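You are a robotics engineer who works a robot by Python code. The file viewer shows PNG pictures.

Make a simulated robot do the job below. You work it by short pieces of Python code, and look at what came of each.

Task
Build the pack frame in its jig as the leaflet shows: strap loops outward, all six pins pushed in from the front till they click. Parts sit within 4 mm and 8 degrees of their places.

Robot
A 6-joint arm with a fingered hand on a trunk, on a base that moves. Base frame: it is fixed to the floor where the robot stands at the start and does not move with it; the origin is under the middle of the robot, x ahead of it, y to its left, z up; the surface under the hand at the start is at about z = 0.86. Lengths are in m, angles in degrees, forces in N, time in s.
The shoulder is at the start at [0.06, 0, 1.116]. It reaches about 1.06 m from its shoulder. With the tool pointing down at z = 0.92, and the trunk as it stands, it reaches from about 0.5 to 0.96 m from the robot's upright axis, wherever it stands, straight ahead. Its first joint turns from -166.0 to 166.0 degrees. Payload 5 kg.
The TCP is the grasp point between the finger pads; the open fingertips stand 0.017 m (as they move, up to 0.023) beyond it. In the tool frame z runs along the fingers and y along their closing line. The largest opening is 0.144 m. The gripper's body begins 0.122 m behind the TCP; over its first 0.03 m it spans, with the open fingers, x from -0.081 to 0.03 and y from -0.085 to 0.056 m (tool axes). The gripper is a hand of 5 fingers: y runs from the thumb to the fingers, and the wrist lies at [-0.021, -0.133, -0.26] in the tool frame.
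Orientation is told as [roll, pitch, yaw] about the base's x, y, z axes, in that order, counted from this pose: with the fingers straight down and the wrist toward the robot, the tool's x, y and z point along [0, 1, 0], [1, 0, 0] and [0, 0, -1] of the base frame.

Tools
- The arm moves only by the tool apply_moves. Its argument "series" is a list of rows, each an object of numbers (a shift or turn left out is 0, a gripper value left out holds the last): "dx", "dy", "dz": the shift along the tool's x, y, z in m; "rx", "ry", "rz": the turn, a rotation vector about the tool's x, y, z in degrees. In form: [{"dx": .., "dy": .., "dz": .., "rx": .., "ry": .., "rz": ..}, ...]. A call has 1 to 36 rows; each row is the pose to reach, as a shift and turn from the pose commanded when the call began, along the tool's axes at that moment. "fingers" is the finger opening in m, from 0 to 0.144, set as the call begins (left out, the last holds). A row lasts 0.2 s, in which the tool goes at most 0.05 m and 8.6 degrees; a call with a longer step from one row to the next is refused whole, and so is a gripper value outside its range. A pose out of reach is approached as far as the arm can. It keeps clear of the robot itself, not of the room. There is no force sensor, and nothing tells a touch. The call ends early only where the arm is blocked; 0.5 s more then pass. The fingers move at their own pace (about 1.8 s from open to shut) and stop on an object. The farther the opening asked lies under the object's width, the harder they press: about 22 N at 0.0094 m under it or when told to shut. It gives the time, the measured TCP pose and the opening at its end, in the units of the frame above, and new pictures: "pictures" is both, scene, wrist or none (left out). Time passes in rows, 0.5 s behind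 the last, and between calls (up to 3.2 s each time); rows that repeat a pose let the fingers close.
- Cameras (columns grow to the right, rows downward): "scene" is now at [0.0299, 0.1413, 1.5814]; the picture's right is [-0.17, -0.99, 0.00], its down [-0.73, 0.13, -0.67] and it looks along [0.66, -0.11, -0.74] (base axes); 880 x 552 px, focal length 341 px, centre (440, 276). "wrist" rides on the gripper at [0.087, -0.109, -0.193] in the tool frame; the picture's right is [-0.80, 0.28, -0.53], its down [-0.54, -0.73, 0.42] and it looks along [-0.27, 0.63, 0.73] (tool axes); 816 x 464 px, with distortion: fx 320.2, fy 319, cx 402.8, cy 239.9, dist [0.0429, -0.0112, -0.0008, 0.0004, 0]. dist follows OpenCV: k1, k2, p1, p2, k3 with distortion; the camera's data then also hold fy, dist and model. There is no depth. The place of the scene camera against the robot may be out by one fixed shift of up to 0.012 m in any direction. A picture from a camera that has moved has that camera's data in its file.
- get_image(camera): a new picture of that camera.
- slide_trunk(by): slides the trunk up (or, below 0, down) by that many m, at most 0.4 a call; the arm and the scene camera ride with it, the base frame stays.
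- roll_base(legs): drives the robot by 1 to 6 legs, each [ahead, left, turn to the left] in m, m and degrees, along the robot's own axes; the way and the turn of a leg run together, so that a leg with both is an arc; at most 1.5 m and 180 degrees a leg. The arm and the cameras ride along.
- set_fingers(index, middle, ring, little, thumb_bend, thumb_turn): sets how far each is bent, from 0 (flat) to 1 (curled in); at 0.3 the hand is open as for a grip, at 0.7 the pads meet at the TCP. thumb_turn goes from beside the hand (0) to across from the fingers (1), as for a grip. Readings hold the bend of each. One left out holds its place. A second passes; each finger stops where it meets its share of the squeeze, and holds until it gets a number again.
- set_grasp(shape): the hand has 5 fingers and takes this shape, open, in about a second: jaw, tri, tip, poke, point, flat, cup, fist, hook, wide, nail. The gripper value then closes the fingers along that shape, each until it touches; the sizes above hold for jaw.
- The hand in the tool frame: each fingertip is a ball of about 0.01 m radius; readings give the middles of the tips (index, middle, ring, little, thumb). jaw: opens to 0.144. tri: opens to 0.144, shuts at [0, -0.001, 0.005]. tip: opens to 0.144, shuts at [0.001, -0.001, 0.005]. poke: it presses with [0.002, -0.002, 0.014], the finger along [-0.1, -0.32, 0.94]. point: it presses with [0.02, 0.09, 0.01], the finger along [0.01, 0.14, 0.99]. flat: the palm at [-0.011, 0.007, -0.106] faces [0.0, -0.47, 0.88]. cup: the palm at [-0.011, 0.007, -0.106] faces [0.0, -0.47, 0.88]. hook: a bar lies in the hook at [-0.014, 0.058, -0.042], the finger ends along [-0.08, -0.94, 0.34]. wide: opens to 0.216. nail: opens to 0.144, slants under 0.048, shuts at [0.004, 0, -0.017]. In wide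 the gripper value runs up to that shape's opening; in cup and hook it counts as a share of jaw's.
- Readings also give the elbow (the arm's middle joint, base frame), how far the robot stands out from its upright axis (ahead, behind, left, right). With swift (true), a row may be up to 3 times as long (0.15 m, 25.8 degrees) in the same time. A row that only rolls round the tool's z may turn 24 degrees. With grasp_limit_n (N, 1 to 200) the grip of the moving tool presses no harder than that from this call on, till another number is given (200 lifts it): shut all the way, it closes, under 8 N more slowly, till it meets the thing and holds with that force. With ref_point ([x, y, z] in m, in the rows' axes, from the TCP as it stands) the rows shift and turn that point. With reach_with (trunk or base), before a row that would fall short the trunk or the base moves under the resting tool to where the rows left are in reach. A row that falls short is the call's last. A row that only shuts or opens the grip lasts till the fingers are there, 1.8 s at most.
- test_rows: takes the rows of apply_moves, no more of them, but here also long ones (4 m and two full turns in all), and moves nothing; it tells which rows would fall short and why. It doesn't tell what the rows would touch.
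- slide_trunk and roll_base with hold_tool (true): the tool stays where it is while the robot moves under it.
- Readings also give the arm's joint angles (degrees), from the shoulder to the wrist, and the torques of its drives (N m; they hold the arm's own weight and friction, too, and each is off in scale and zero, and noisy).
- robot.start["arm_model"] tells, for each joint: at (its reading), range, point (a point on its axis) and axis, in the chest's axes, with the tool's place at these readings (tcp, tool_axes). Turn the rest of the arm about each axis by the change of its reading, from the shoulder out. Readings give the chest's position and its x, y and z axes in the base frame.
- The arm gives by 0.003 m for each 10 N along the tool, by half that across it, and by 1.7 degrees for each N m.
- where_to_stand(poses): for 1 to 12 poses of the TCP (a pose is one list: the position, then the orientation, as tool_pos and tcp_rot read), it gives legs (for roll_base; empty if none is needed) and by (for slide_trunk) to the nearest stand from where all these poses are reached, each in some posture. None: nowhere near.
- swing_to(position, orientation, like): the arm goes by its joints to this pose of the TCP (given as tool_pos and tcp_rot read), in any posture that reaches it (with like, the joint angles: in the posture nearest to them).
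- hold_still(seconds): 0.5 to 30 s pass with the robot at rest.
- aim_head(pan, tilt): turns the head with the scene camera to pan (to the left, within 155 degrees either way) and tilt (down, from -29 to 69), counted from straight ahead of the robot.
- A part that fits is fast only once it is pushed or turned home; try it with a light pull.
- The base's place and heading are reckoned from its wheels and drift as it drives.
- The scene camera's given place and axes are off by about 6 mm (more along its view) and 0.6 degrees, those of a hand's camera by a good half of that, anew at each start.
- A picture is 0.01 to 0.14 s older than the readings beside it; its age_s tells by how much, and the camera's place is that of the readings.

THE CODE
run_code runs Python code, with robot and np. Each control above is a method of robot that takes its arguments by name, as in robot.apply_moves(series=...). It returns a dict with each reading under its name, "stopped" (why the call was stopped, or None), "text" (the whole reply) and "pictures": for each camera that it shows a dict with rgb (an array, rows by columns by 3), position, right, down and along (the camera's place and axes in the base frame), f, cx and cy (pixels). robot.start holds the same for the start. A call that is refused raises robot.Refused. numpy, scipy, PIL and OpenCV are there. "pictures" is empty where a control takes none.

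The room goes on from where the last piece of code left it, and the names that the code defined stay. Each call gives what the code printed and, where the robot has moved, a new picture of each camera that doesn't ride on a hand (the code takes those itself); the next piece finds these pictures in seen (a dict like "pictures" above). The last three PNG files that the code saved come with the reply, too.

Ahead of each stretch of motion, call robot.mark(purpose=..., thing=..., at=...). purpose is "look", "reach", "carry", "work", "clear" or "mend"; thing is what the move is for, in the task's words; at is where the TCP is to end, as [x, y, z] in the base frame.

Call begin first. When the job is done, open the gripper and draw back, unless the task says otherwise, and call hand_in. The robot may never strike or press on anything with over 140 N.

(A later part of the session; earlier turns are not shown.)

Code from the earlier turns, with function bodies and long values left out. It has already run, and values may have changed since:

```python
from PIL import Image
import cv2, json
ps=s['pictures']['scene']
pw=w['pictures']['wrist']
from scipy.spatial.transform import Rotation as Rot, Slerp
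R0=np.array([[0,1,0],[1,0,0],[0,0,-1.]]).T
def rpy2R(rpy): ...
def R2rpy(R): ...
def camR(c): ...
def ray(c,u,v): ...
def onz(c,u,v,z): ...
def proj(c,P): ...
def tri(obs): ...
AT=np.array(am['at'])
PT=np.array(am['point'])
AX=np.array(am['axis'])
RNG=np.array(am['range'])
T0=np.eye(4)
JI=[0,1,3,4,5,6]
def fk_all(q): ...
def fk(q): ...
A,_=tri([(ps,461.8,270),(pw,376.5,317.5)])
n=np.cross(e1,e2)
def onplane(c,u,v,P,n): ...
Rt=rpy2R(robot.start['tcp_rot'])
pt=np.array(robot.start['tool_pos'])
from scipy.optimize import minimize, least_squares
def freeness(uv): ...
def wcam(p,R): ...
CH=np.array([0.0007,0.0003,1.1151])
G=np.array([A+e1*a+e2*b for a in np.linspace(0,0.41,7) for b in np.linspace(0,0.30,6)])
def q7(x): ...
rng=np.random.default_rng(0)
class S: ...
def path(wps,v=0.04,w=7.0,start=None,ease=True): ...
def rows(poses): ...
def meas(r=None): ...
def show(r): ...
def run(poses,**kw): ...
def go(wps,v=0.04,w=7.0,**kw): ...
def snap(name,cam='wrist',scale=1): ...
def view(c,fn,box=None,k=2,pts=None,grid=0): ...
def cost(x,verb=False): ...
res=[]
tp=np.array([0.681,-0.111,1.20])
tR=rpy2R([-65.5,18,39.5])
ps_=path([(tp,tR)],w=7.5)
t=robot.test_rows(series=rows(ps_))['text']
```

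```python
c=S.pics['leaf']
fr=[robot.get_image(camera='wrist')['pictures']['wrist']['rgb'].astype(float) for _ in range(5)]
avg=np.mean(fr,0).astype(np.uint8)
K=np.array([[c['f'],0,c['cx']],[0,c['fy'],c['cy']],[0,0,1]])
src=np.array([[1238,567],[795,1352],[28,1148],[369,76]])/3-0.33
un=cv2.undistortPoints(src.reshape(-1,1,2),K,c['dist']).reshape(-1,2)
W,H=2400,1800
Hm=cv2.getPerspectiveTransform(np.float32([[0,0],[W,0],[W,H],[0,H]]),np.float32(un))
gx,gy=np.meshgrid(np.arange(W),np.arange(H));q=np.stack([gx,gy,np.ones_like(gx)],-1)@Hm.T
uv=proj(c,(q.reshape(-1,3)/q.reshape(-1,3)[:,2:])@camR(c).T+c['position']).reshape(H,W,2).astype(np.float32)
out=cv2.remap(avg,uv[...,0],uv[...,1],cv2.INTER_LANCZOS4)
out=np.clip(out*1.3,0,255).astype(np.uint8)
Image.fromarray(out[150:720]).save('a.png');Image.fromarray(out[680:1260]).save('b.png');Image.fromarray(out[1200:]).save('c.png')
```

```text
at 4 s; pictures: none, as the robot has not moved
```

View /workdir/runs/start0/a.png

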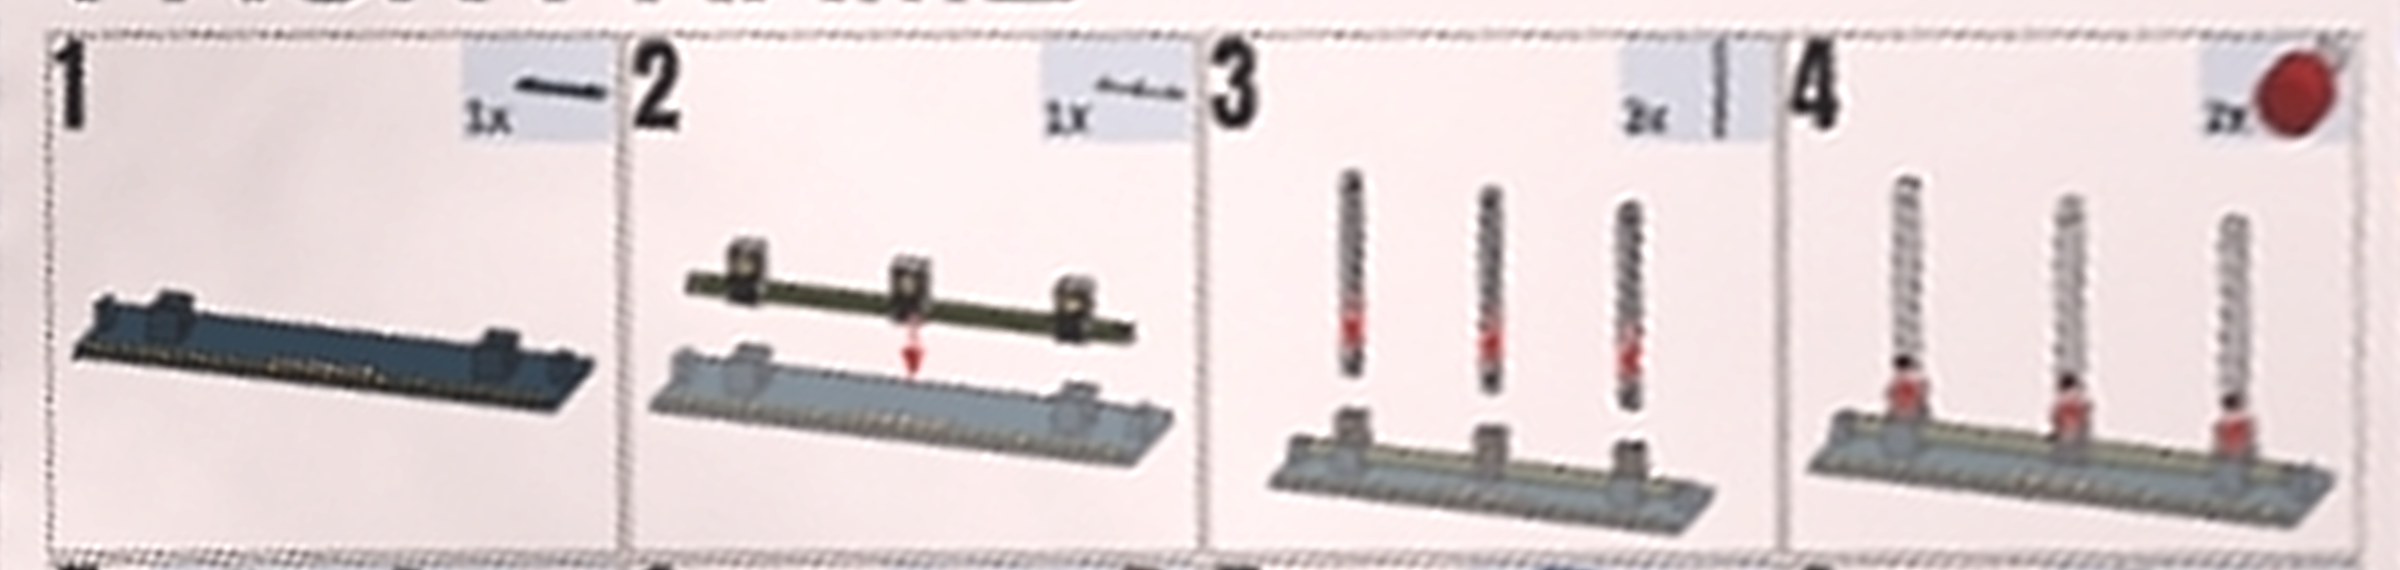

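View /workdir/runs/start0/b.png

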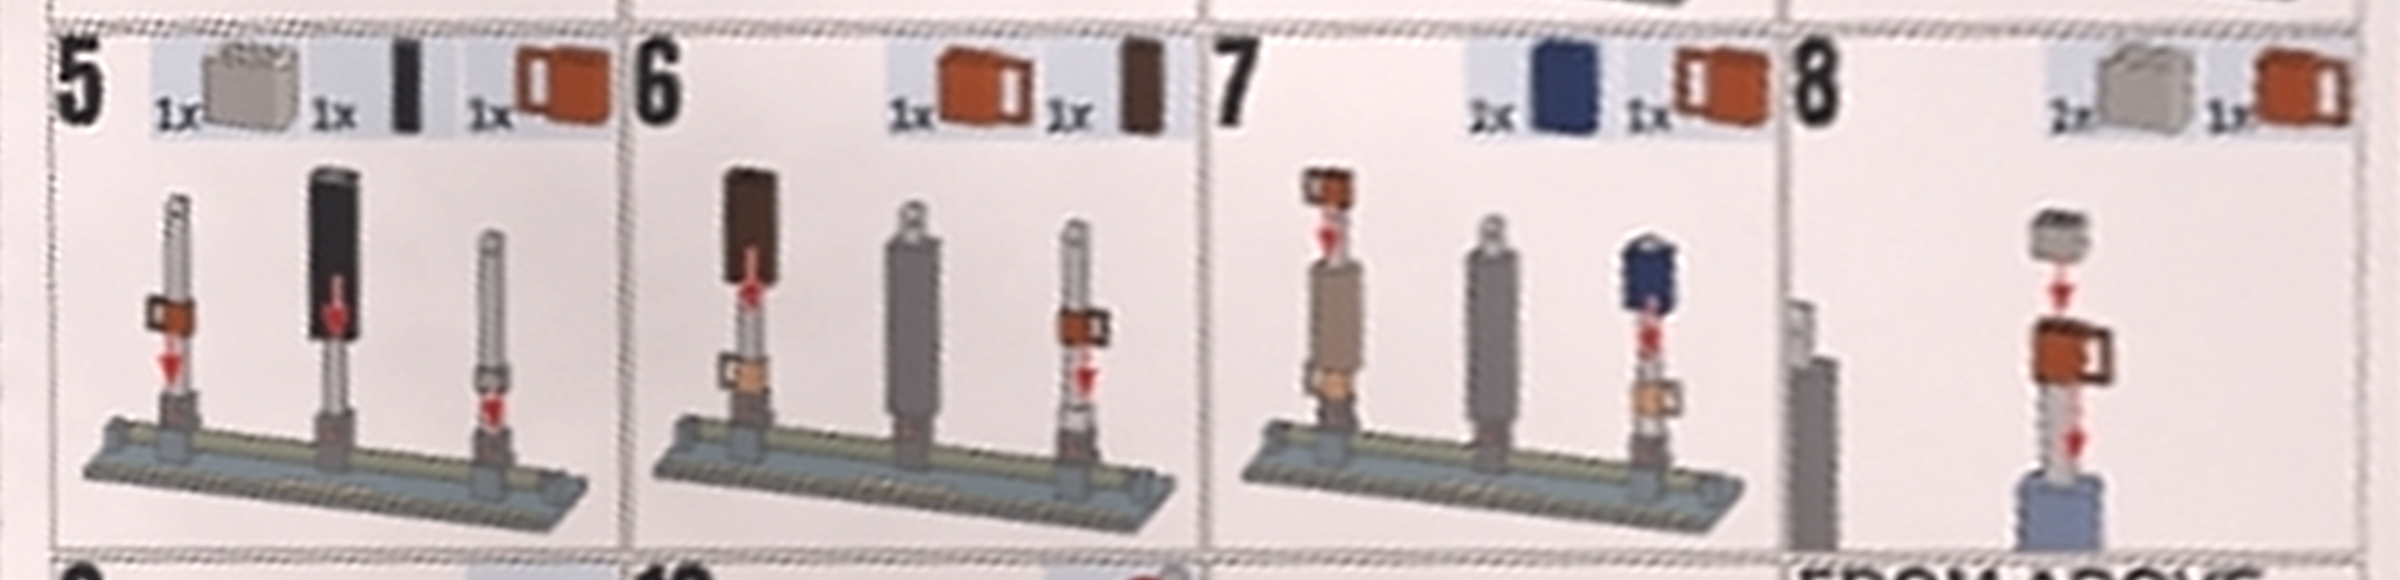

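View /workdir/runs/start0/c.png

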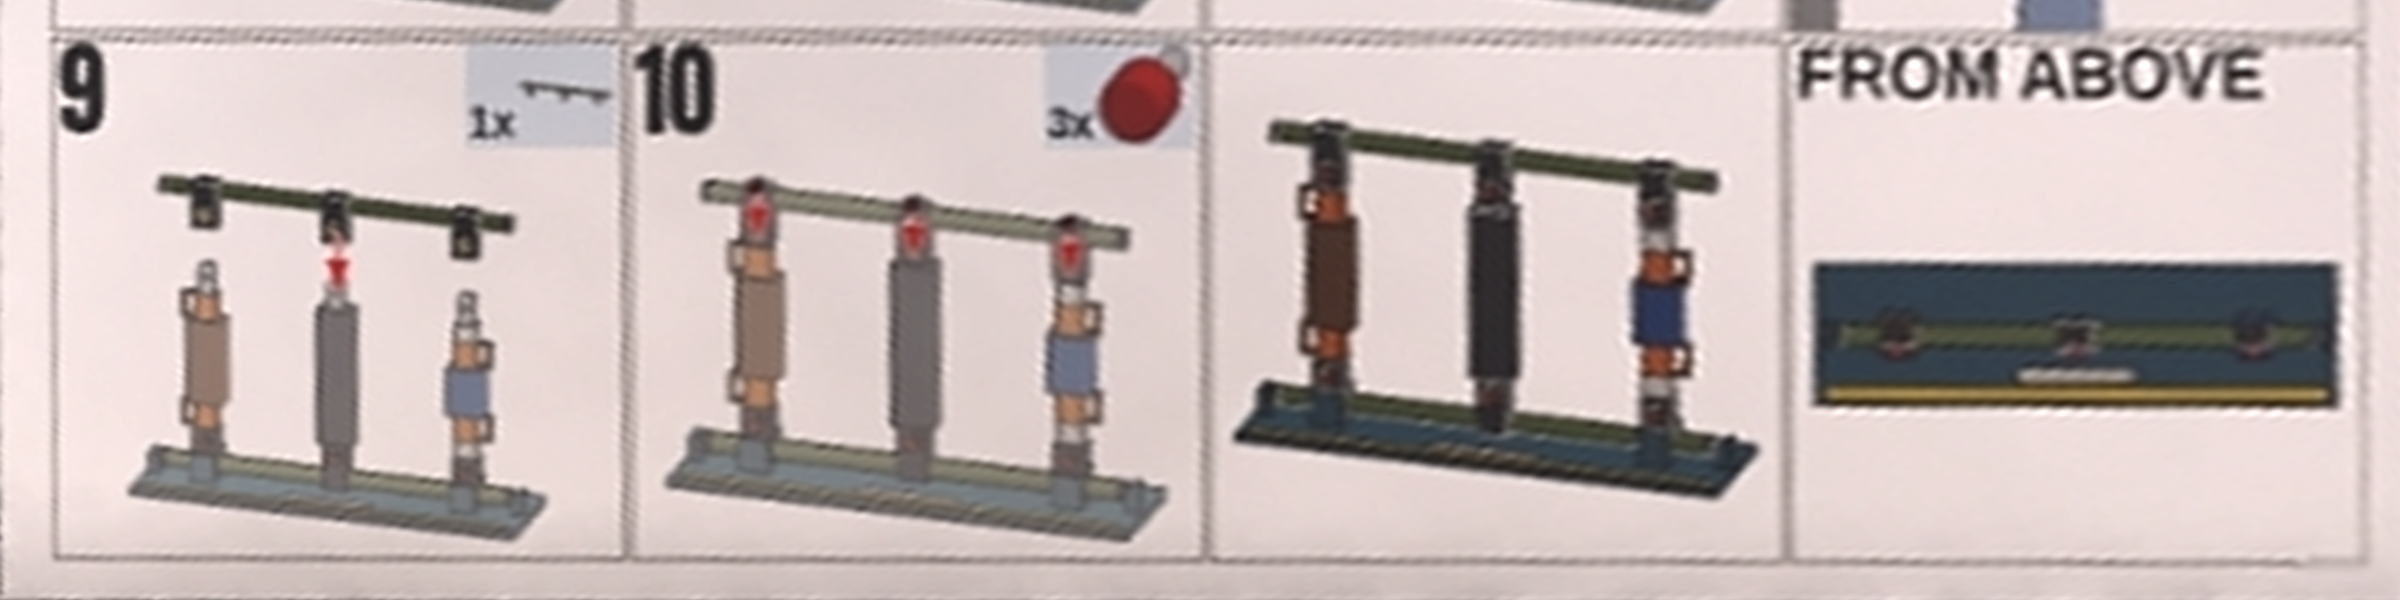

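```python
AXn=[a/np.linalg.norm(a) if np.linalg.norm(a)>0 else a for a in AX]
def rodr(a,t):
    K_=np.array([[0,-a[2],a[1]],[a[2],0,-a[0]],[-a[1],a[0],0]]);return np.eye(3)+np.sin(t)*K_+(1-np.cos(t))*K_@K_
def fkJ(q):
    R=np.eye(3);t=np.zeros(3);ps_=[];as_=[]
    for i in JI:
        ps_.append(R@PT[i]+t);as_.append(R@AXn[i]);Ri=rodr(AXn[i],np.radians(q[i]-AT[i]))
        t=t+R@(PT[i]-Ri@PT[i]);R=R@Ri
    p=R@T0[:3,3]+t;ps_=np.array(ps_);as_=np.array(as_)
    return p,R@T0[:3,:3],np.vstack([np.cross(as_,p-ps_).T,as_.T]),ps_
def ik(p,R,q0,base=(0,0,0),cz=1.1151,it=60):
    Rb=rodr([0,0,1],np.radians(base[2]));p=Rb.T@(np.array(p)-[base[0],base[1],cz]);R=Rb.T@R;q=np.array(q0,float)
    for k in range(it):
        pc,Rc,J,_=fkJ(q);e=np.r_[p-pc,0.3*Rot.from_matrix(R@Rc.T).as_rotvec()];J=J*np.array([1,1,1,.3,.3,.3])[:,None]
        if np.linalg.norm(e)<1e-5: break
        dq=np.degrees(J.T@np.linalg.solve(J@J.T+1e-4*np.eye(6),e));dq*=min(1,15/np.abs(dq).max())
        q[JI]=np.clip(q[JI]+dq,RNG[JI,0],RNG[JI,1])
    return q,np.linalg.norm(e)
def Rz(a): return rodr([0,0,1],np.radians(a))
def Ry(a): return rodr([0,1,0],np.radians(a))
def Rx(a): return rodr([1,0,0],np.radians(a))
YT=-4.4
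def ikbest(p,R,base,cz):
    out=[]
    for q0 in (AT,[0,20,0,90,60,50,60],[0,20,0,90,-60,50,-60],[0,20,0,110,120,40,-120],[0,20,0,110,-120,40,120]):
        q,e=ik(p,R,q0,base,cz)
        if e<1e-3 and not any(np.abs(q-o).max()<1 for o in out): out.append(q)
    return out
tests={'rail':([0.52,-0.21,0.89],Rz(YT)@R0),'railplace':([0.63,0.3,0.89],Rz(YT)@R0),'top':([0.63,0.3,1.2],Rz(YT)@R0),
'stay':([0.84,0.25,0.87],Rz(YT+90)@R0),'brown':([0.83,0.52,0.88],Rz(YT+90)@R0),
'insL':([0.64,0.46,1.02],Rz(YT)@Ry(-90)@Rz(90)@R0),'insR':([0.62,0.14,1.02],Rz(YT)@Ry(-90)@Rz(90)@R0),'padM':([0.63,0.3,1.25],Rz(YT)@Ry(-90)@Rz(90)@R0),
'pinpick':([0.76,0.53,0.9],Rz(YT)@Ry(20)@Rz(90)@R0),'pinR':([0.59,0.14,0.92],Rz(YT)@Ry(-70)@Rz(90)@R0),'pinL':([0.61,0.46,0.92],Rz(YT)@Ry(-70)@Rz(90)@R0),
'far':([0.97,0.42,0.89],Rz(YT+90)@R0)}
for base in ((0,0,0),(0.1,0.1,0),(0.05,0.2,0)):
    print(base)
    for k,(p,R) in tests.items(): print('  ',k,[np.round(q[JI]).astype(int).tolist() for q in ikbest(p,R,base,1.1151)])
```

```text
(0, 0, 0)
   rail [[34, 12, 130, 72, 21, -106], [34, 12, 130, -98, -21, 84]]
   railplace [[-34, 28, 106, -65, 30, 78], [-34, 28, 106, 131, -30, -86]]
   top [[-34, 12, 83, -45, 68, 28]]
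   stay []
   brown []
   insL []
   insR [[-5, 21, 146, 124, 94, 68]]
   padM []
   pinpick []
   pinR [[-5, 23, 147, -9, -77, -51], [-5, 23, 147, 127, 77, 86]]
   pinL []
   far []
(0.1, 0.1, 0)
   rail [[55, 12, 131, 60, 34, -119], [55, 12, 131, -102, -35, 79]]
   railplace [[-29, 11, 132, -82, 23, 98], [-29, 11, 132, 109, -23, -70]]
   top [[-29, -11, 107, -42, 63, 26]]
   stay [[-1, 55, 63, 20, 76, -125], [-1, 55, 63, -117, -76, 98]]
   brown [[-23, 65, 43, 19, 70, -99], [-23, 65, 43, -122, -70, 120]]
   insL []
   insR []
   padM []
   pinpick [[-22, 71, 32, 14, 94, -94], [-22, 71, 32, -109, -94, 143]]
   pinR []
   pinL []
   far []
(0.05, 0.2, 0)
   rail [[57, 26, 110, 48, 39, -110], [57, 26, 110, -111, -39, 91]]
   railplace [[-13, 13, 130, -84, 12, 91], [-13, 13, 130, 102, -12, -82]]
   top [[-13, -9, 106, -29, 56, 9]]
   stay [[6, 68, 39, 10, 93, -130], [6, 68, 39, -114, -93, 106]]
   brown [[-14, 70, 33, 15, 81, -106], [-14, 70, 33, -119, -81, 120]]
   insL [[-30, 21, 145, 150, 91, 64]]
   insR [[36, 21, 146, -37, -103, -46], [36, 21, 146, 79, 103, 70]]
   padM []
   pinpick []
   pinR [[37, 23, 146, -50, -84, -43], [37, 23, 146, 81, 84, 89]]
   pinL [[-30, 23, 146, 154, 75, 82]]
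   far []
at 4 s; pictures: none, as the robot has not moved
```

```python
view(S.pics['w0'],'a.png',(30,10,400,290),4,grid=20)
s1=snap('s1','scene')
fr=[robot.get_image(camera='scene')['pictures']['scene']['rgb'].astype(float) for _ in range(6)]
s1['rgb']=np.mean(fr,0).astype(np.uint8)
view(s1,'b.png',(230,190,450,335),7,grid=10)
print(s1['position'],ps['position'])
```

```text
[0.0303 0.1411 1.5815] [0.0299 0.1413 1.5814]
at 4 s; pictures: a.png, b.png
```

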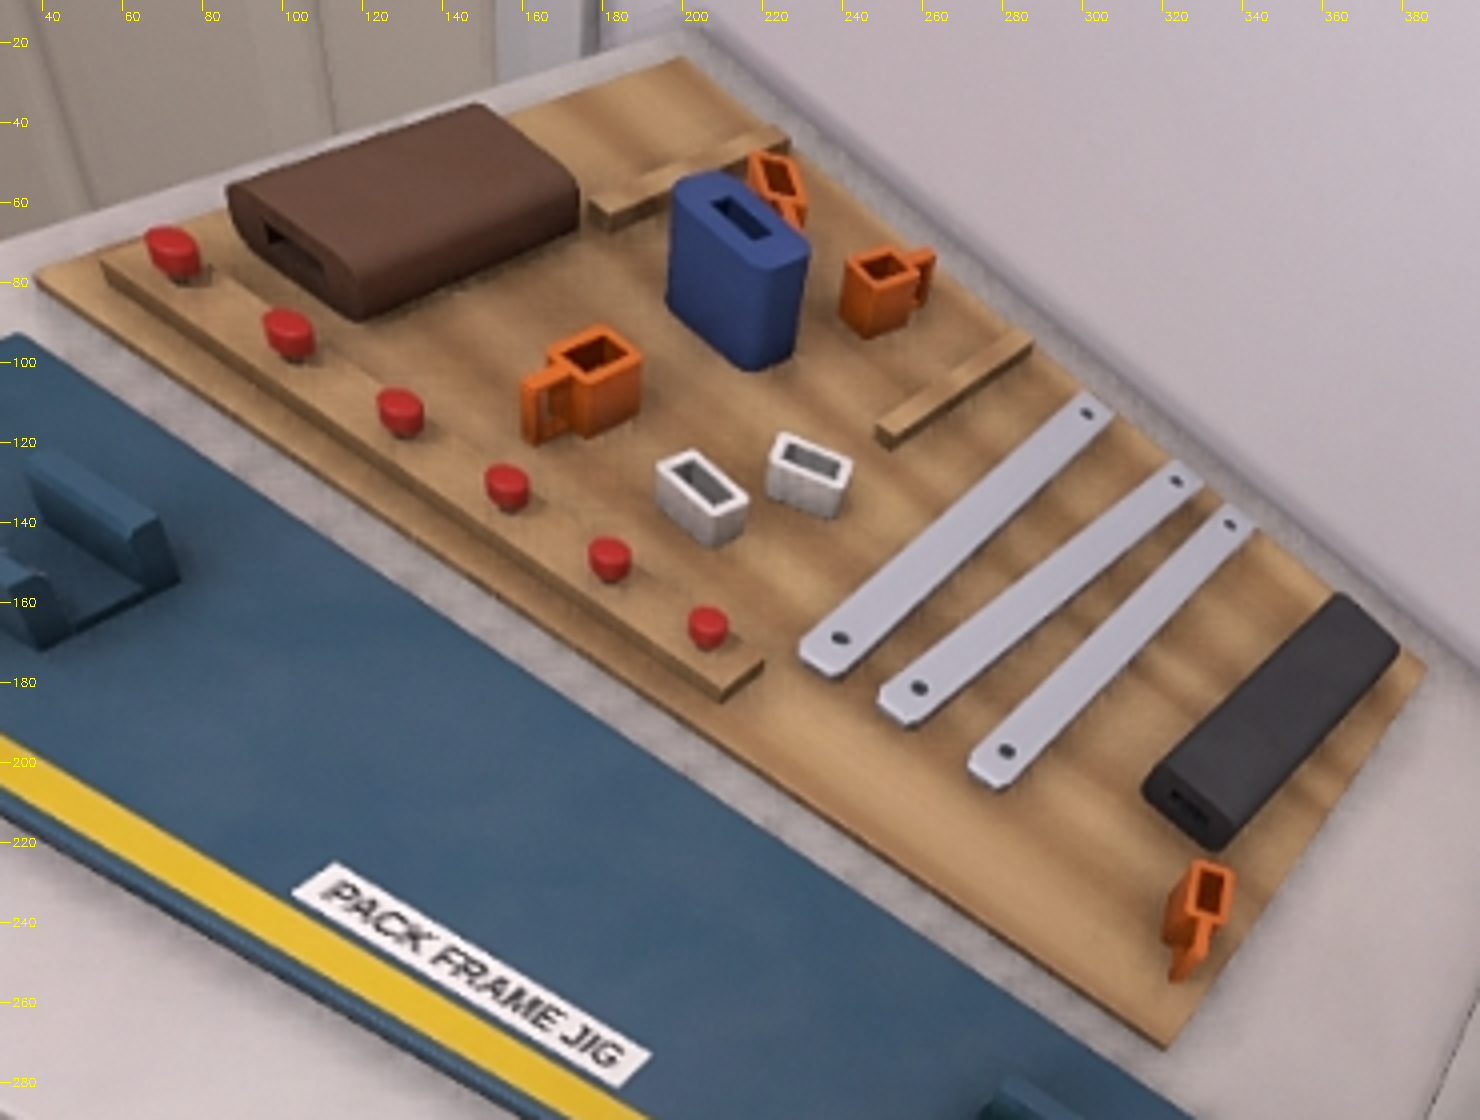

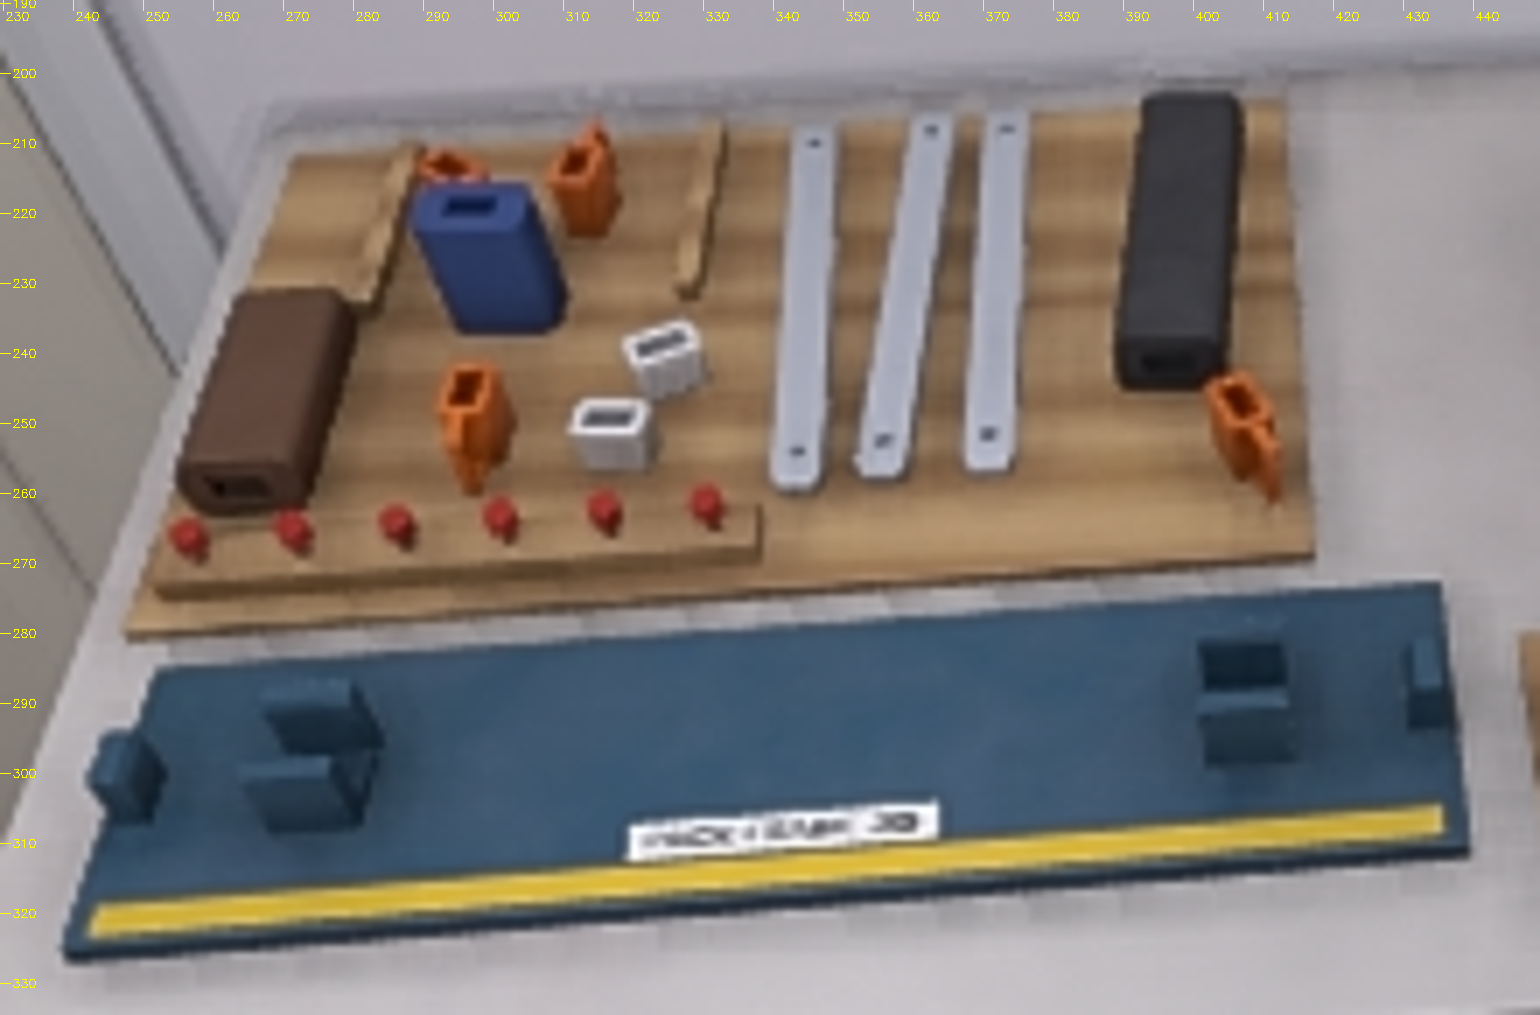

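```python
w0=S.pics['w0']
def Z(box,k): return lambda x,y:(box[0]+x/k-.5,box[1]+y/k-.5)
zw=Z((30,10),4);zs=Z((230,190),7)
items={'stay1n':((841,638),(797,451),0.868),'stay1f':((1087,413),(814,142),0.868),'stay2n':((919,688),(884,440),0.868),'stay2f':((1176,481),(931,130),0.868),'stay3n':((1006,751),(989,433),0.868),'stay3f':((1230,524),(1006,128),0.868),
'pin1':((171,240),(187,530),0.89),'pin6':((707,620),(706,495),0.89),'whiteA':((702,481),(609,417),0.885),'whiteB':((811,460),(661,344),0.885),'orA':((596,350),(466,385),0.895),'orB':((1210,892),(1238,398),0.895),'orC':((882,265),(576,162),0.895),'orD':((778,178),(448,166),0.895),'blue':((740,218),(470,206),0.93),'brownslot':((296,257),(240,487),0.875),'blackslot':((1188,805),(1166,361),0.875),'trayBR':((1427,665),(1284,99),0.863),'trayBL':((682,57),(291,155),0.863),'trayFL':((35,274),(124,635),0.863),'trayFR':((1165,1046),(1314,552),0.863)}
for k,(a,b,z) in items.items():
    print(k,onz(w0,*zw(*a),z),onz(s1,*zs(*b),z),tri([(w0,*zw(*a)),(s1,*zs(*b))])[0])
```

```text
stay1n [0.7837 0.2946 0.868 ] [0.7952 0.3021 0.868 ] [0.7701 0.293  0.8895]
stay1f [0.9939 0.2894 0.868 ] [1.0116 0.2977 0.868 ] [0.9503 0.2835 0.9097]
stay2n [0.7836 0.2587 0.868 ] [0.7958 0.2655 0.868 ] [0.7656 0.257  0.8948]
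stay2f [0.9926 0.2343 0.868 ] [1.0116 0.2414 0.868 ] [0.9222 0.2283 0.9319]
stay3n [0.7803 0.2149 0.868 ] [0.7926 0.221  0.868 ] [0.7588 0.2144 0.8992]
stay3f [0.9905 0.1989 0.868 ] [1.0071 0.2053 0.868 ] [0.9196 0.1964 0.9316]
pin1 [0.757 0.526 0.89 ] [0.767 0.537 0.89 ] [0.7605 0.5312 0.8909]
pin6 [0.741  0.3259 0.89  ] [0.752  0.3331 0.89  ] [0.7319 0.3243 0.9068]
whiteA [0.8005 0.3679 0.885 ] [0.8112 0.3767 0.885 ] [0.7955 0.3684 0.8954]
whiteB [0.843  0.3487 0.885 ] [0.8544 0.3576 0.885 ] [0.8358 0.349  0.8972]
orA [0.8187 0.424  0.895 ] [0.8301 0.4341 0.895 ] [0.8187 0.4267 0.9002]
orB [0.7565 0.109  0.895 ] [0.7674 0.1144 0.895 ] [0.7341 0.1139 0.9266]
orC [0.9611 0.3904 0.895 ] [0.9777 0.4003 0.895 ] [0.953  0.39   0.9077]
orD [0.9665 0.4451 0.895 ] [0.9846 0.4584 0.895 ] [0.9718 0.4508 0.8975]
blue [0.8927 0.418  0.93  ] [0.9057 0.4297 0.93  ] [0.9011 0.4252 0.9279]
brownslot [0.7912 0.5152 0.875 ] [0.8051 0.5285 0.875 ] [0.7934 0.5195 0.8793]
blackslot [0.8056 0.1366 0.875 ] [0.8176 0.1423 0.875 ] [0.7772 0.1401 0.9118]
trayBR [0.9991 0.065  0.863 ] [1.0144 0.068  0.863 ] [0.9347 0.0745 0.9207]
trayBL [1.0321 0.5326 0.863 ] [1.0508 0.5494 0.863 ] [1.0535 0.5479 0.8532]
trayFL [0.7331 0.5538 0.863 ] [0.7393 0.5666 0.863 ] [0.741  0.5653 0.856 ]
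trayFR [0.697  0.0886 0.863 ] [0.7042 0.0919 0.863 ] [0.6864 0.0922 0.8824]
at 4 s; pictures: none, as the robot has not moved
```

```python
q00=np.zeros(7);p0_,R0_,J_,pp_=fkJ(q00);print(p0_,R0_,pp_,J_[3:].T,sep='\n')
for e in (2,20,40,130,140,147):
    q=q00.copy();q[3]=e;print(e,np.linalg.norm(fkJ(q)[3][4]-fkJ(q)[3][1]))
WR=R0_.T@(pp_[4]-p0_);print(WR)
```

```text
[0.1094 0.0201 1.0523]
[[ 0.0001 -0.7987  0.6017]
 [ 1.     -0.0002 -0.0005]
 [ 0.0005  0.6017  0.7987]]
[[ 0.0596 -0.0005 -0.1714]
 [ 0.0596 -0.0006  0.0003]
 [ 0.0986 -0.0007  0.354 ]
 [ 0.0594 -0.0009  0.4853]
 [ 0.0593 -0.001   0.7642]
 [ 0.0593 -0.001   0.8343]]
[[ 0.0004  0.0005 -1.    ]
 [ 0.      1.      0.0006]
 [ 0.      1.      0.0006]
 [-0.0003 -0.0005  1.    ]
 [ 0.      0.8656  0.5007]
 [-0.0002 -0.0005  1.    ]]
2 0.7651989943170303
20 0.765991034296044
40 0.7448855305720635
130 0.397080703456599
140 0.3389885605074169
147 0.2969725202158142
[-0.0213 -0.1334 -0.2602]
at 4 s; pictures: none, as the robot has not moved
```

```python
a6=np.array([0,0.866,0.5]);SH=np.array([0.0596,0,0]);U=np.array([0.039,0.354]);F=np.array([-0.0393,0.4102])
Lu,Lf=np.linalg.norm(U),np.linalg.norm(F);au,af=np.arctan2(*U),np.arctan2(*F)
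wrap=lambda a:(a+180)%360-180
def ika(p,R,base=(0,0,0),cz=1.1151,sg=1):
    Rb=Rz(base[2]);p=Rb.T@(np.array(p)-[base[0],base[1],cz]);R=Rb.T@R
    W=p+R@WR-SH;d=np.linalg.norm(W);q1=-np.degrees(np.arctan2(W[1],W[0]));r=np.hypot(W[0],W[1])
    cg=(d*d-Lu*Lu-Lf*Lf)/(2*Lu*Lf);g=np.arccos(np.clip(cg,-1,1));q4=np.degrees(g+au-af)
    q2=np.degrees(np.arctan2(r,W[2])-np.arctan2(Lf*np.sin(g),Lu+Lf*np.cos(g))-au)
    Rw=(Rz(-q1)@Ry(q2+q4)).T@R@R0_.T
    c6=(Rw[2,2]-0.25)/0.75;q6=sg*np.arccos(np.clip(c6,-1,1));M=rodr(a6,q6)
    q5=np.degrees(np.arctan2(Rw[1,2],Rw[0,2])-np.arctan2(M[1,2],M[0,2]));N=M.T@Rz(-q5)@Rw;q7=np.degrees(np.arctan2(N[1,0],N[0,0]))
    q=np.array([q1,q2,0,q4,wrap(q5),np.degrees(q6),wrap(q7)])
    m=min((0.762-d)*1000,(d-0.30)*1000,164-abs(q[4]),164-abs(q[5]),172-abs(q[6]),118-q2,q2+84,abs(q[5])*1.5)
    return q,d,m
print(ika(pt,Rt),ika(*meas()))
def TR(yaw,pitch=0,roll=0): return Rz(YT)@Rx(roll)@Ry(-pitch)@Rz(yaw)@R0   # pitch>0: fingers lean forward, roll>0: fingers lean left
tests={'toppick':([0.59,-0.21,0.92],TR(0)),'railplace':([0.63,0.3,0.89],TR(0)),'top':([0.63,0.3,1.2],TR(0)),
'stay1':([0.885,0.29,0.88],TR(92)),'stay3':([0.885,0.207,0.88],TR(90)),'brown':([0.83,0.52,0.88],TR(90)),'black':([0.88,0.13,0.88],TR(90)),
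'insL':([0.645,0.47,1.0],TR(90,90)),'insM':([0.63,0.30,1.0],TR(90,90)),'insR':([0.615,0.13,1.0],TR(90,90)),'padM':([0.63,0.3,1.23],TR(90,90)),'padM2':([0.63,0.3,1.1],TR(90,90)),
'pinpick':([0.76,0.53,0.9],TR(90,-15)),'pinR':([0.61,0.13,0.915],TR(90,75)),'pinM':([0.62,0.3,0.915],TR(90,75)),'pinL':([0.63,0.47,0.915],TR(90,75)),'pinMt':([0.62,0.3,1.125],TR(90,75)),
'far':([0.96,0.39,0.89],TR(90,25))}
for base in ((0.1,0.1,0),(0.12,0.2,0),(0.12,0.3,0),(0.13,0.4,0)):
    print(base)
    for k,(p,R) in tests.items():
        print('  %9s'%k,' | '.join('%s %.2f %4d'%(np.round(q[JI]).astype(int),d,m) for q,d,m in (ika(p,R,base,cz) for cz in (1.17,0.95,0.75))))
```

```text
100] 0.28  -22 | [ -23  -38  124   63   12 -159] 0.43   13
    pinpick [-23  68  44  20  80 -97] 0.74   24 | [-23  62  25   6 105 -91] 0.76    0 | [-23  55  12  -6 128 -90] 0.84  -74
       pinR [ 23  41 151  93 102  57] 0.27  -29 | [ 23 -18 160  90  71 117] 0.22  -81 | [ 23 -40 141  66  65 166] 0.33    6
       pinM [-23  41 150 135 107  63] 0.28  -21 | [-23 -16 158 151  47  97] 0.23  -71 | [ -23  -38  140   89   12 -178] 0.34   -5
       pinL [-50  42 134 171  88  72] 0.37   -6 | [ -50    2  140 -169   49   71] 0.34   -4 | [ -50  -17  126 -117   20   30] 0.42   30
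      pinMt [-23 -14 158 151  50  95] 0.23  -73 | [ -23  -38  139   81   12 -170] 0.34    2 | [ -23  -34  108   13   34 -111] 0.51   50
        far [ -13   64   53   37   45 -125] 0.72   42 | [ -13   53   42   17   65 -111] 0.74   19 | [ -13   56   12    0   95 -106] 0.82  -53
(0.12, 0.2, 0)
    toppick [  57   28  110   52   38 -114] 0.50   56 | [ 57  11 100  22  60 -88] 0.55   83 | [ 57  10  73   4  89 -81] 0.66   75
  railplace [ -16   13  142 -135   18  143] 0.33   27 | [-16 -15 132 -33  35  29] 0.38   52 | [-16 -19 107 -33  67   6] 0.52   64
        top [-16 -19 123 -31  50  17] 0.44   64 | [-16 -15  88 -37  86  -5] 0.61   69 | [-16  19  12 -76 151 -52] 0.78  -20
      stay1 [   4   65   51   16   83 -131] 0.72   38 | [   4   54   39    3  107 -127] 0.75   14 | [   4   55   12  -14  140 -130] 0.82  -59
      stay3 [  10   66   49   13   87 -135] 0.73   33 | [  10   56   35    0  112 -132] 0.75    9 | [  10   56   12  -18  145 -138] 0.83  -63
      brown [ -16   58   65   28   62 -113] 0.69   58 | [ -16   45   56   13   83 -104] 0.71   49 | [ -16   54   12   -7  121 -102] 0.79  -27
      black [  16   69   43    8   95 -141] 0.74   21 | [  16   63   23   -7  124 -141] 0.76   -2 | [  16   56   12  -24  153 -149] 0.84  -74
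       insL [-39  36 148 148 115  52] 0.29   -8 | [-39 -14 153 173  57  69] 0.26  -39 | [ -39  -33  135 -157   16   60] 0.37    7
       insM [  4  37 157  97 127  36] 0.23  -65 | [  4 -30 164 115  64 105] 0.19 -105 | [  4 -47 142  86  43 160] 0.33   12
       insR [ 48  36 148  64 110  50] 0.29  -11 | [ 48 -15 154  66 101 100] 0.26  -42 | [ 48 -33 135  63  97 139] 0.37   33
       padM [  4 -32 163 115  62 108] 0.20 -101 | [  4 -46 138  81  43 167] 0.35    5 | [   4  -37  104   50   49 -158] 0.53   14
      padM2 [  4   5 165 113  99  66] 0.19 -112 | [  4 -43 155 103  48 134] 0.25  -50 | [   4  -45  127   69   43 -179] 0.41   -6
    pinpick [ -16   57   66   23   76 -108] 0.69   61 | [ -16   44   56   10   98 -101] 0.71   49 | [ -16   54   12  -10  138 -101] 0.79  -28
       pinR [ 46  40 146  73  95  65] 0.30    4 | [ 46 -10 153  65  89 111] 0.26  -40 | [ 46 -32 137  53  92 149] 0.36   23
       pinM [  4  42 155 107 111  53] 0.25  -50 | [  4 -25 164 112  57 116] 0.19 -106 | [  4 -46 144  70  43 179] 0.31   -7
       pinL [-39  40 146 153 102  68] 0.30    0 | [-39 -11 154 175  47  82] 0.26  -44 | [ -39  -32  137 -121    7   38] 0.36    9
      pinMt [  4 -22 164 113  59 113] 0.19 -109 | [   4  -46  143   68   44 -178] 0.32   -6 | [   4  -39  111   39   56 -148] 0.50   24
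        far [  -5   57   66   44   47 -140] 0.68   31 | [  -5   44   58   23   65 -123] 0.71   48 | [  -5   54   12    1  101 -115] 0.78  -21
(0.12, 0.3, 0)
    toppick [  62   39   92   40   47 -109] 0.59   63 | [ 62  25  81  18  68 -92] 0.63   80 | [ 62  28  48   0 100 -87] 0.73   32
  railplace [   2   12  144 -177   15  172] 0.32  -13 | [  2 -17 134 -11  31  -3] 0.37   45 | [  2 -21 109 -19  65 -15] 0.51   62
        top [  2 -21 124 -14  47  -9] 0.43   62 | [  2 -17  89 -26  83 -22] 0.60   67 | [  2  18  12 -63 150 -61] 0.78  -15
      stay1 [  11   68   45   10   92 -138] 0.74   26 | [  11   60   29   -3  119 -137] 0.76    2 | [  11   56   12  -21  149 -144] 0.83  -70
      stay3 [  18   73   35    6  100 -142] 0.75    9 | [  18   70   12  -11  133 -144] 0.78  -13 | [  18   56   12  -25  154 -152] 0.85  -84
      brown [  -7   54   71   28   65 -123] 0.67   49 | [  -7   40   63   13   86 -114] 0.69   58 | [  -7   53   12   -9  129 -112] 0.77  -10
      black [  23   86   12   -4  117 -149] 0.77  -12 | [  23   70   12  -16  138 -153] 0.80  -34 | [  23   57   12  -34  164 -166] 0.87 -104
       insL [-16  36 154 120 125  43] 0.25  -47 | [-16 -24 160 143  56  90] 0.22  -84 | [-16 -42 140 110  21 148] 0.34   23
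       insM [ 32  36 153  77 115  43] 0.26  -40 | [ 32 -22 159  84  87 105] 0.22  -75 | [ 32 -40 139  73  77 149] 0.35   23
       insR [ 60  38 136  52 110  60] 0.36   54 | [ 60  -2 141  52 112  95] 0.34   35 | [ 60 -19 125  53 113 127] 0.43   44
       padM [ 32 -24 158  83  86 108] 0.23  -71 | [ 32 -40 135  71  76 153] 0.37   18 | [  32  -32  102   58   78 -180] 0.54   -7
      padM2 [ 32   8 160  83 102  69] 0.22  -81 | [ 32 -36 151  79  79 130] 0.27  -26 | [ 32 -39 124  66  76 164] 0.43    8
    pinpick [  -8   53   72   21   80 -117] 0.66   54 | [  -8   40   63    8  102 -111] 0.69   61 | [  -8   53   12  -18  150 -116] 0.77  -11
       pinR [ 58  42 134  59  93  76] 0.37   70 | [ 58   2 140  51  98 108] 0.34   37 | [ 58 -17 126  44 107 136] 0.42   35
       pinM [ 32  41 151  86 100  58] 0.27  -25 | [ 32 -17 159  80  77 116] 0.22  -76 | [ 32 -39 141  62  75 161] 0.33   11
       pinL [-16  41 153 127 111  59] 0.26  -37 | [-16 -21 161 141  48 103] 0.21  -90 | [ -16  -42  142   79   20 -173] 0.32    0
      pinMt [ 32 -15 159  81  78 113] 0.22  -78 | [ 32 -39 140  61  75 162] 0.34    9 | [  32  -34  109   47   83 -173] 0.51   -1
        far [   3   57   67   41   54 -148] 0.68   23 | [   3   43   59   23   71 -133] 0.71   39 | [   3   54   12    2  107 -124] 0.78  -19
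(0.13, 0.4, 0)
    toppick [  67   52   69   29   58 -105] 0.68   65 | [ 67  41  55  12  81 -94] 0.71   48 | [ 67  51  12  -8 119 -93] 0.80  -38
  railplace [  20   13  142  136   17 -157] 0.33   14 | [ 20 -16 133  11  33 -39] 0.38   49 | [ 20 -20 108  -7  66 -37] 0.52   64
        top [ 20 -20 123   1  48 -36] 0.44   64 | [ 20 -15  88 -15  85 -40] 0.61   68 | [ 20  18  12 -52 150 -70] 0.78  -19
      stay1 [  19   73   35    4  102 -146] 0.75    9 | [  19   70   12  -14  136 -149] 0.78  -13 | [  19   56   12  -31  161 -160] 0.85  -85
      stay3 [  25   86   12   -5  118 -151] 0.78  -17 | [  25   70   12  -17  140 -155] 0.80  -39 | [  25   57   12  -38  168 -171] 0.87 -108
      brown [   1   52   76   25   70 -132] 0.65   40 | [   1   37   68   11   91 -124] 0.68   48 | [   1   43   29   -8  128 -122] 0.76    2
      black [  30   86   12   -9  122 -158] 0.81  -48 | [  30   70   12  -22  145 -164] 0.83  -69 | [ 30  58  12 -51 180 172] 0.90 -136
       insL [ 13  37 156  91 123  38] 0.24  -58 | [ 13 -27 162 105  71 106] 0.20  -96 | [ 13 -45 141  82  54 157] 0.33   15
       insM [ 51  36 145  61 110  54] 0.31   10 | [ 51 -10 149  62 104  98] 0.28  -17 | [ 51 -29 132  60 101 135] 0.38   37
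       insR [ 68  42 122  43 113  68] 0.44   50 | [ 68  10 126  41 120  92] 0.42   44 | [ 68  -5 112  43 124 119] 0.49   39
       padM [ 51 -12 149  62 104 100] 0.28  -15 | [ 51 -29 128  60 101 139] 0.41   32 | [ 51 -24  96  57 101 166] 0.57    5
      padM2 [ 51  14 150  62 107  72] 0.28  -22 | [ 51 -23 143  61 102 118] 0.32   22 | [ 51 -29 118  59 101 149] 0.46   22
    pinpick [   1   51   77   17   84 -126] 0.65   46 | [   1   36   68    4  107 -121] 0.68   50 | [   1   43   29  -20  150 -128] 0.76    2
       pinR [ 67  45 120  48  97  84] 0.45   66 | [ 67  13 126  41 106 106] 0.42   57 | [ 67  -3 113  36 117 128] 0.49   43
       pinM [ 51  40 143  68  94  68] 0.32   23 | [ 51  -7 150  60  92 110] 0.28  -18 | [ 51 -27 134  50  97 144] 0.37   27
       pinL [ 13  42 154 100 108  53] 0.25  -46 | [ 13 -23 163 101  63 118] 0.20 -102 | [ 13 -45 144  68  54 174] 0.32   -1
      pinMt [ 51  -5 150  60  92 108] 0.28  -20 | [ 51 -28 133  50  98 146] 0.38   26 | [ 51 -25 103  44 105 169] 0.54    2
        far [  11   57   66   38   61 -155] 0.68   16 | [  11   44   58   22   79 -142] 0.71   30 | [  11   54   12    2  114 -133] 0.78  -22
at 4 s; pictures: none, as the robot has not moved
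```

```python
tests={'railplace':([0.63,0.3,0.89],TR(0)),'top':([0.63,0.3,1.2],TR(0)),
'stay1':([0.889,0.292,0.87],TR(-87)),'stay3':([0.885,0.207,0.87],TR(-90)),'brown':([0.845,0.512,0.88],TR(-90)),'black':([0.885,0.13,0.88],TR(-90)),
'insL':([0.645,0.47,1.05],TR(90,90)),'insM':([0.63,0.30,1.0],TR(90,90)),'insR':([0.615,0.13,1.05],TR(90,90)),'padM':([0.63,0.3,1.23],TR(90,90)),'padL':([0.645,0.47,1.2],TR(90,65)),
'pinpick':([0.757,0.526,0.9],TR(90,-15)),'pinpick6':([0.741,0.326,0.9],TR(90,-15)),'pinR':([0.6,0.13,0.915],TR(90,75)),'pinL':([0.62,0.47,0.915],TR(90,75)),
'orC':([0.96,0.39,0.89],TR(90,25)),'orD':([0.967,0.445,0.89],TR(-30,10)),'orB':([0.757,0.109,0.89],TR(-70))}
for base in ((0.12,0.60,-4.4),):
    for k,(p,R) in tests.items():
        print('  %9s'%k,' | '.join('%s %.2f %4d'%(np.round(q[JI]).astype(int),d,m) for q,d,m in (ika(p,R,base,cz) for cz in (1.17,1.1))))
for uv in ((150,352),(45,368),(5,395),(320,446),(700,405)): print(onz(ps,*uv,0))
print(onz(w0,*zw(690,30),0.86),onz(w0,*zw(1470,640),0.86),onz(ps,*zs(275,110),0.86),onz(ps,*zs(1500,66),0.86))
```

```text
railplace [  40   25  122   77   26 -123] 0.44   39 | [  40   16  122   56   29 -102] 0.44   44
        top [ 40  -1 105  15  58 -70] 0.53   83 | [ 40  -2  97   8  68 -67] 0.57   82
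      stay1 [  9  63  56 -62  71  80] 0.71   48 | [  9  58  56 -62  76  74] 0.71   49
      stay3 [ 16  70  43 -61  74  72] 0.74   21 | [ 16  65  43 -61  79  66] 0.74   21
      brown [ -9  53  74 -63  78  98] 0.66   65 | [ -9  46  74 -63  84  92] 0.66   71
      black [ 21  86  12 -61  85  53] 0.77   -7 | [ 21  81  12 -62  90  48] 0.77   -8
       insL [ 46  27 143  62 108  66] 0.32   24 | [ 46  13 145  63 106  79] 0.31    9
       insM [ 62  44 117  44 113  72] 0.47   50 | [ 62  34 120  44 115  78] 0.45   49
       insR [ 70  52  87  33 126  85] 0.61   38 | [ 70  45  89  33 128  90] 0.60   36
       padM [ 62  14 120  44 119  96] 0.45   45 | [ 62   7 116  44 120 105] 0.47   43
       padL [ 42 -11 135  52  86 140] 0.37   31 | [ 42 -16 129  48  90 150] 0.40   21
    pinpick [  13   57   65    2  100 -141] 0.69   31 | [  13   52   64   -1  107 -140] 0.69   31
   pinpick6 [  28   76   29  -21  131 -161] 0.76    2 | [  28   71   28  -27  141 -165] 0.76    1
       pinR [ 70  61  83  33 110  98] 0.63   53 | [ 70  52  87  32 113 101] 0.61   51
       pinL [ 48  41 139  66  93  72] 0.35   45 | [ 48  26 144  64  93  82] 0.32   18
        orC [  22   76   31   21   86 -159] 0.76    4 | [  22   71   31   18   91 -157] 0.76    4
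        orD [  4  50  82 -78  18  91] 0.63   26 | [  4  43  82 -61  21  70] 0.63   31
        orB [ 31  48  80 -58  35  69] 0.64   53 | [ 31  42  80 -52  41  59] 0.64   61
[1.157  1.4745 0.    ]
[1.1487 1.9581 0.    ]
[1.0262 2.0629 0.    ]
[0.5439 0.5765 0.    ]
[ 0.4268 -1.156   0.    ]
[1.0561 0.5446 0.86  ] [1.0444 0.048  0.86  ] [1.0941 0.5648 0.86  ] [ 1.0277 -0.044   0.86  ]
at 4 s; pictures: none, as the robot has not moved
```

```python
zs0=Z((430,140),6)
print(onz(ps,*zs0(712,885),0.925),onz(ps,*zs0(303,920),0.925),onz(ps,*zs0(660,765),0.93))
zw0=Z((300,200),4);print(onz(w0,*zw0(640,1020),0.925))
robot.mark(purpose='reach',thing='lower rail',at=[0.53,-0.205,0.91])
r=robot.set_grasp(shape='tri');S.last=r;print(r['fingertips'],r['bend'],r['opening'])
tp=np.array([0.52,-0.20,1.02]);pl=path([(np.array([0.58,-0.16,1.15]),rpy2R([-30,8,16])),(tp,TR(0))],w=7.5)
t=robot.test_rows(series=rows(pl))['text'];print(t)
print([np.round(ika(p,R)[0][JI]).astype(int).tolist() for p,R in pl])
```

```text
[ 0.5267 -0.2203  0.925 ] [ 0.5373 -0.0467  0.925 ] [ 0.5919 -0.221   0.93  ]
[ 0.5209 -0.2193  0.925 ]
[[0.012, 0.0807, 0.0045], [-0.0126, 0.0819, 0.0063], [-0.0363, -0.0114, -0.0725], [-0.0521, -0.0131, -0.0803], [-0.0002, -0.0836, 0.0033]] [0.31, 0.3, 0.92, 0.93, 0.31, 0.97] 0.1423
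every row is in reach
fingertips at the last pose, as now bent (base frame): [[0.601, -0.195, 1.015], [0.6, -0.219, 1.014], [0.506, -0.236, 1.092], [0.503, -0.251, 1.1], [0.437, -0.194, 1.017]]
[[-1, -5, 115, -59, 24, -32], [0, -5, 115, -52, 27, -35], [2, -6, 114, -46, 30, -37], [4, -6, 113, -40, 33, -39], [6, -7, 113, -34, 36, -40], [8, -7, 113, -29, 39, -42], [11, -7, 112, -24, 42, -43], [15, -7, 114, -17, 40, -44], [18, -7, 117, -8, 37, -46], [22, -6, 120, 2, 35, -50], [27, -5, 122, 12, 34, -55], [31, -4, 125, 23, 33, -62], [33, -3, 126, 29, 33, -65]]
at 4 s; pictures: scene
```

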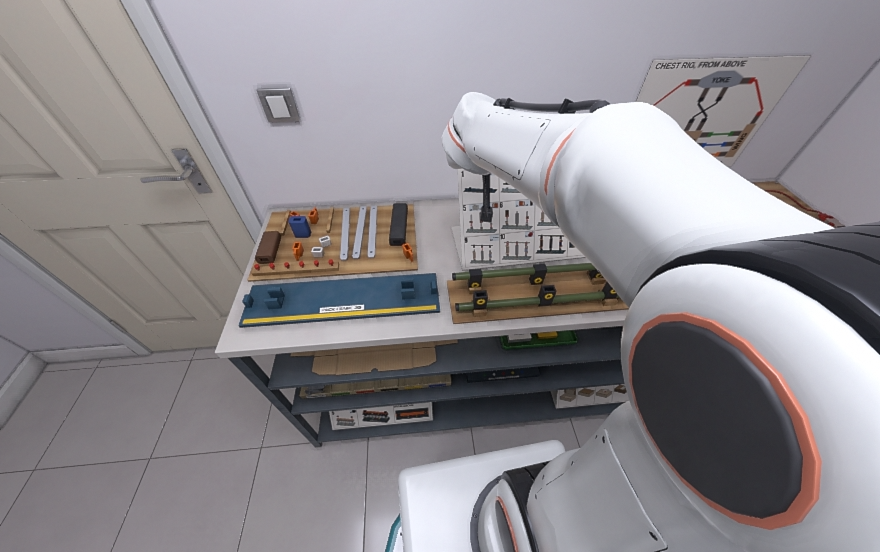

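```python
tp=np.array([0.52,-0.218,1.02]);pl=path([(np.array([0.58,-0.17,1.15]),rpy2R([-30,8,16])),(tp,TR(0))],w=7.5)
run(pl,fingers=0.11)
def snapavg(name,cam='wrist',n=4):
    c=snap(name,cam);fr=[c['rgb'].astype(float)]+[robot.get_image(camera=cam)['pictures'][cam]['rgb'].astype(float) for _ in range(n-1)]
    c['rgb']=np.mean(fr,0).round().astype(np.uint8);return c
c=snapavg('r1');view(c,'a.png',None,2,grid=50)
```

```text
t 7.7 stop None pos [ 0.5202 -0.2192  1.021 ] rpy [0.1, 0.0, -4.3] err mm [ 0.2 -1.2  1. ] deg [ 0.1  -0.01  0.1 ] open 0.1111 q [35.4, -1.1, 0.0, 123.9, 29.6, 35.0, -69.3] tq [-1.82, -19.02, 0.51, -17.81, 0.69, -0.38, -0.2]
at 8 s; pictures: scene, a.png
```

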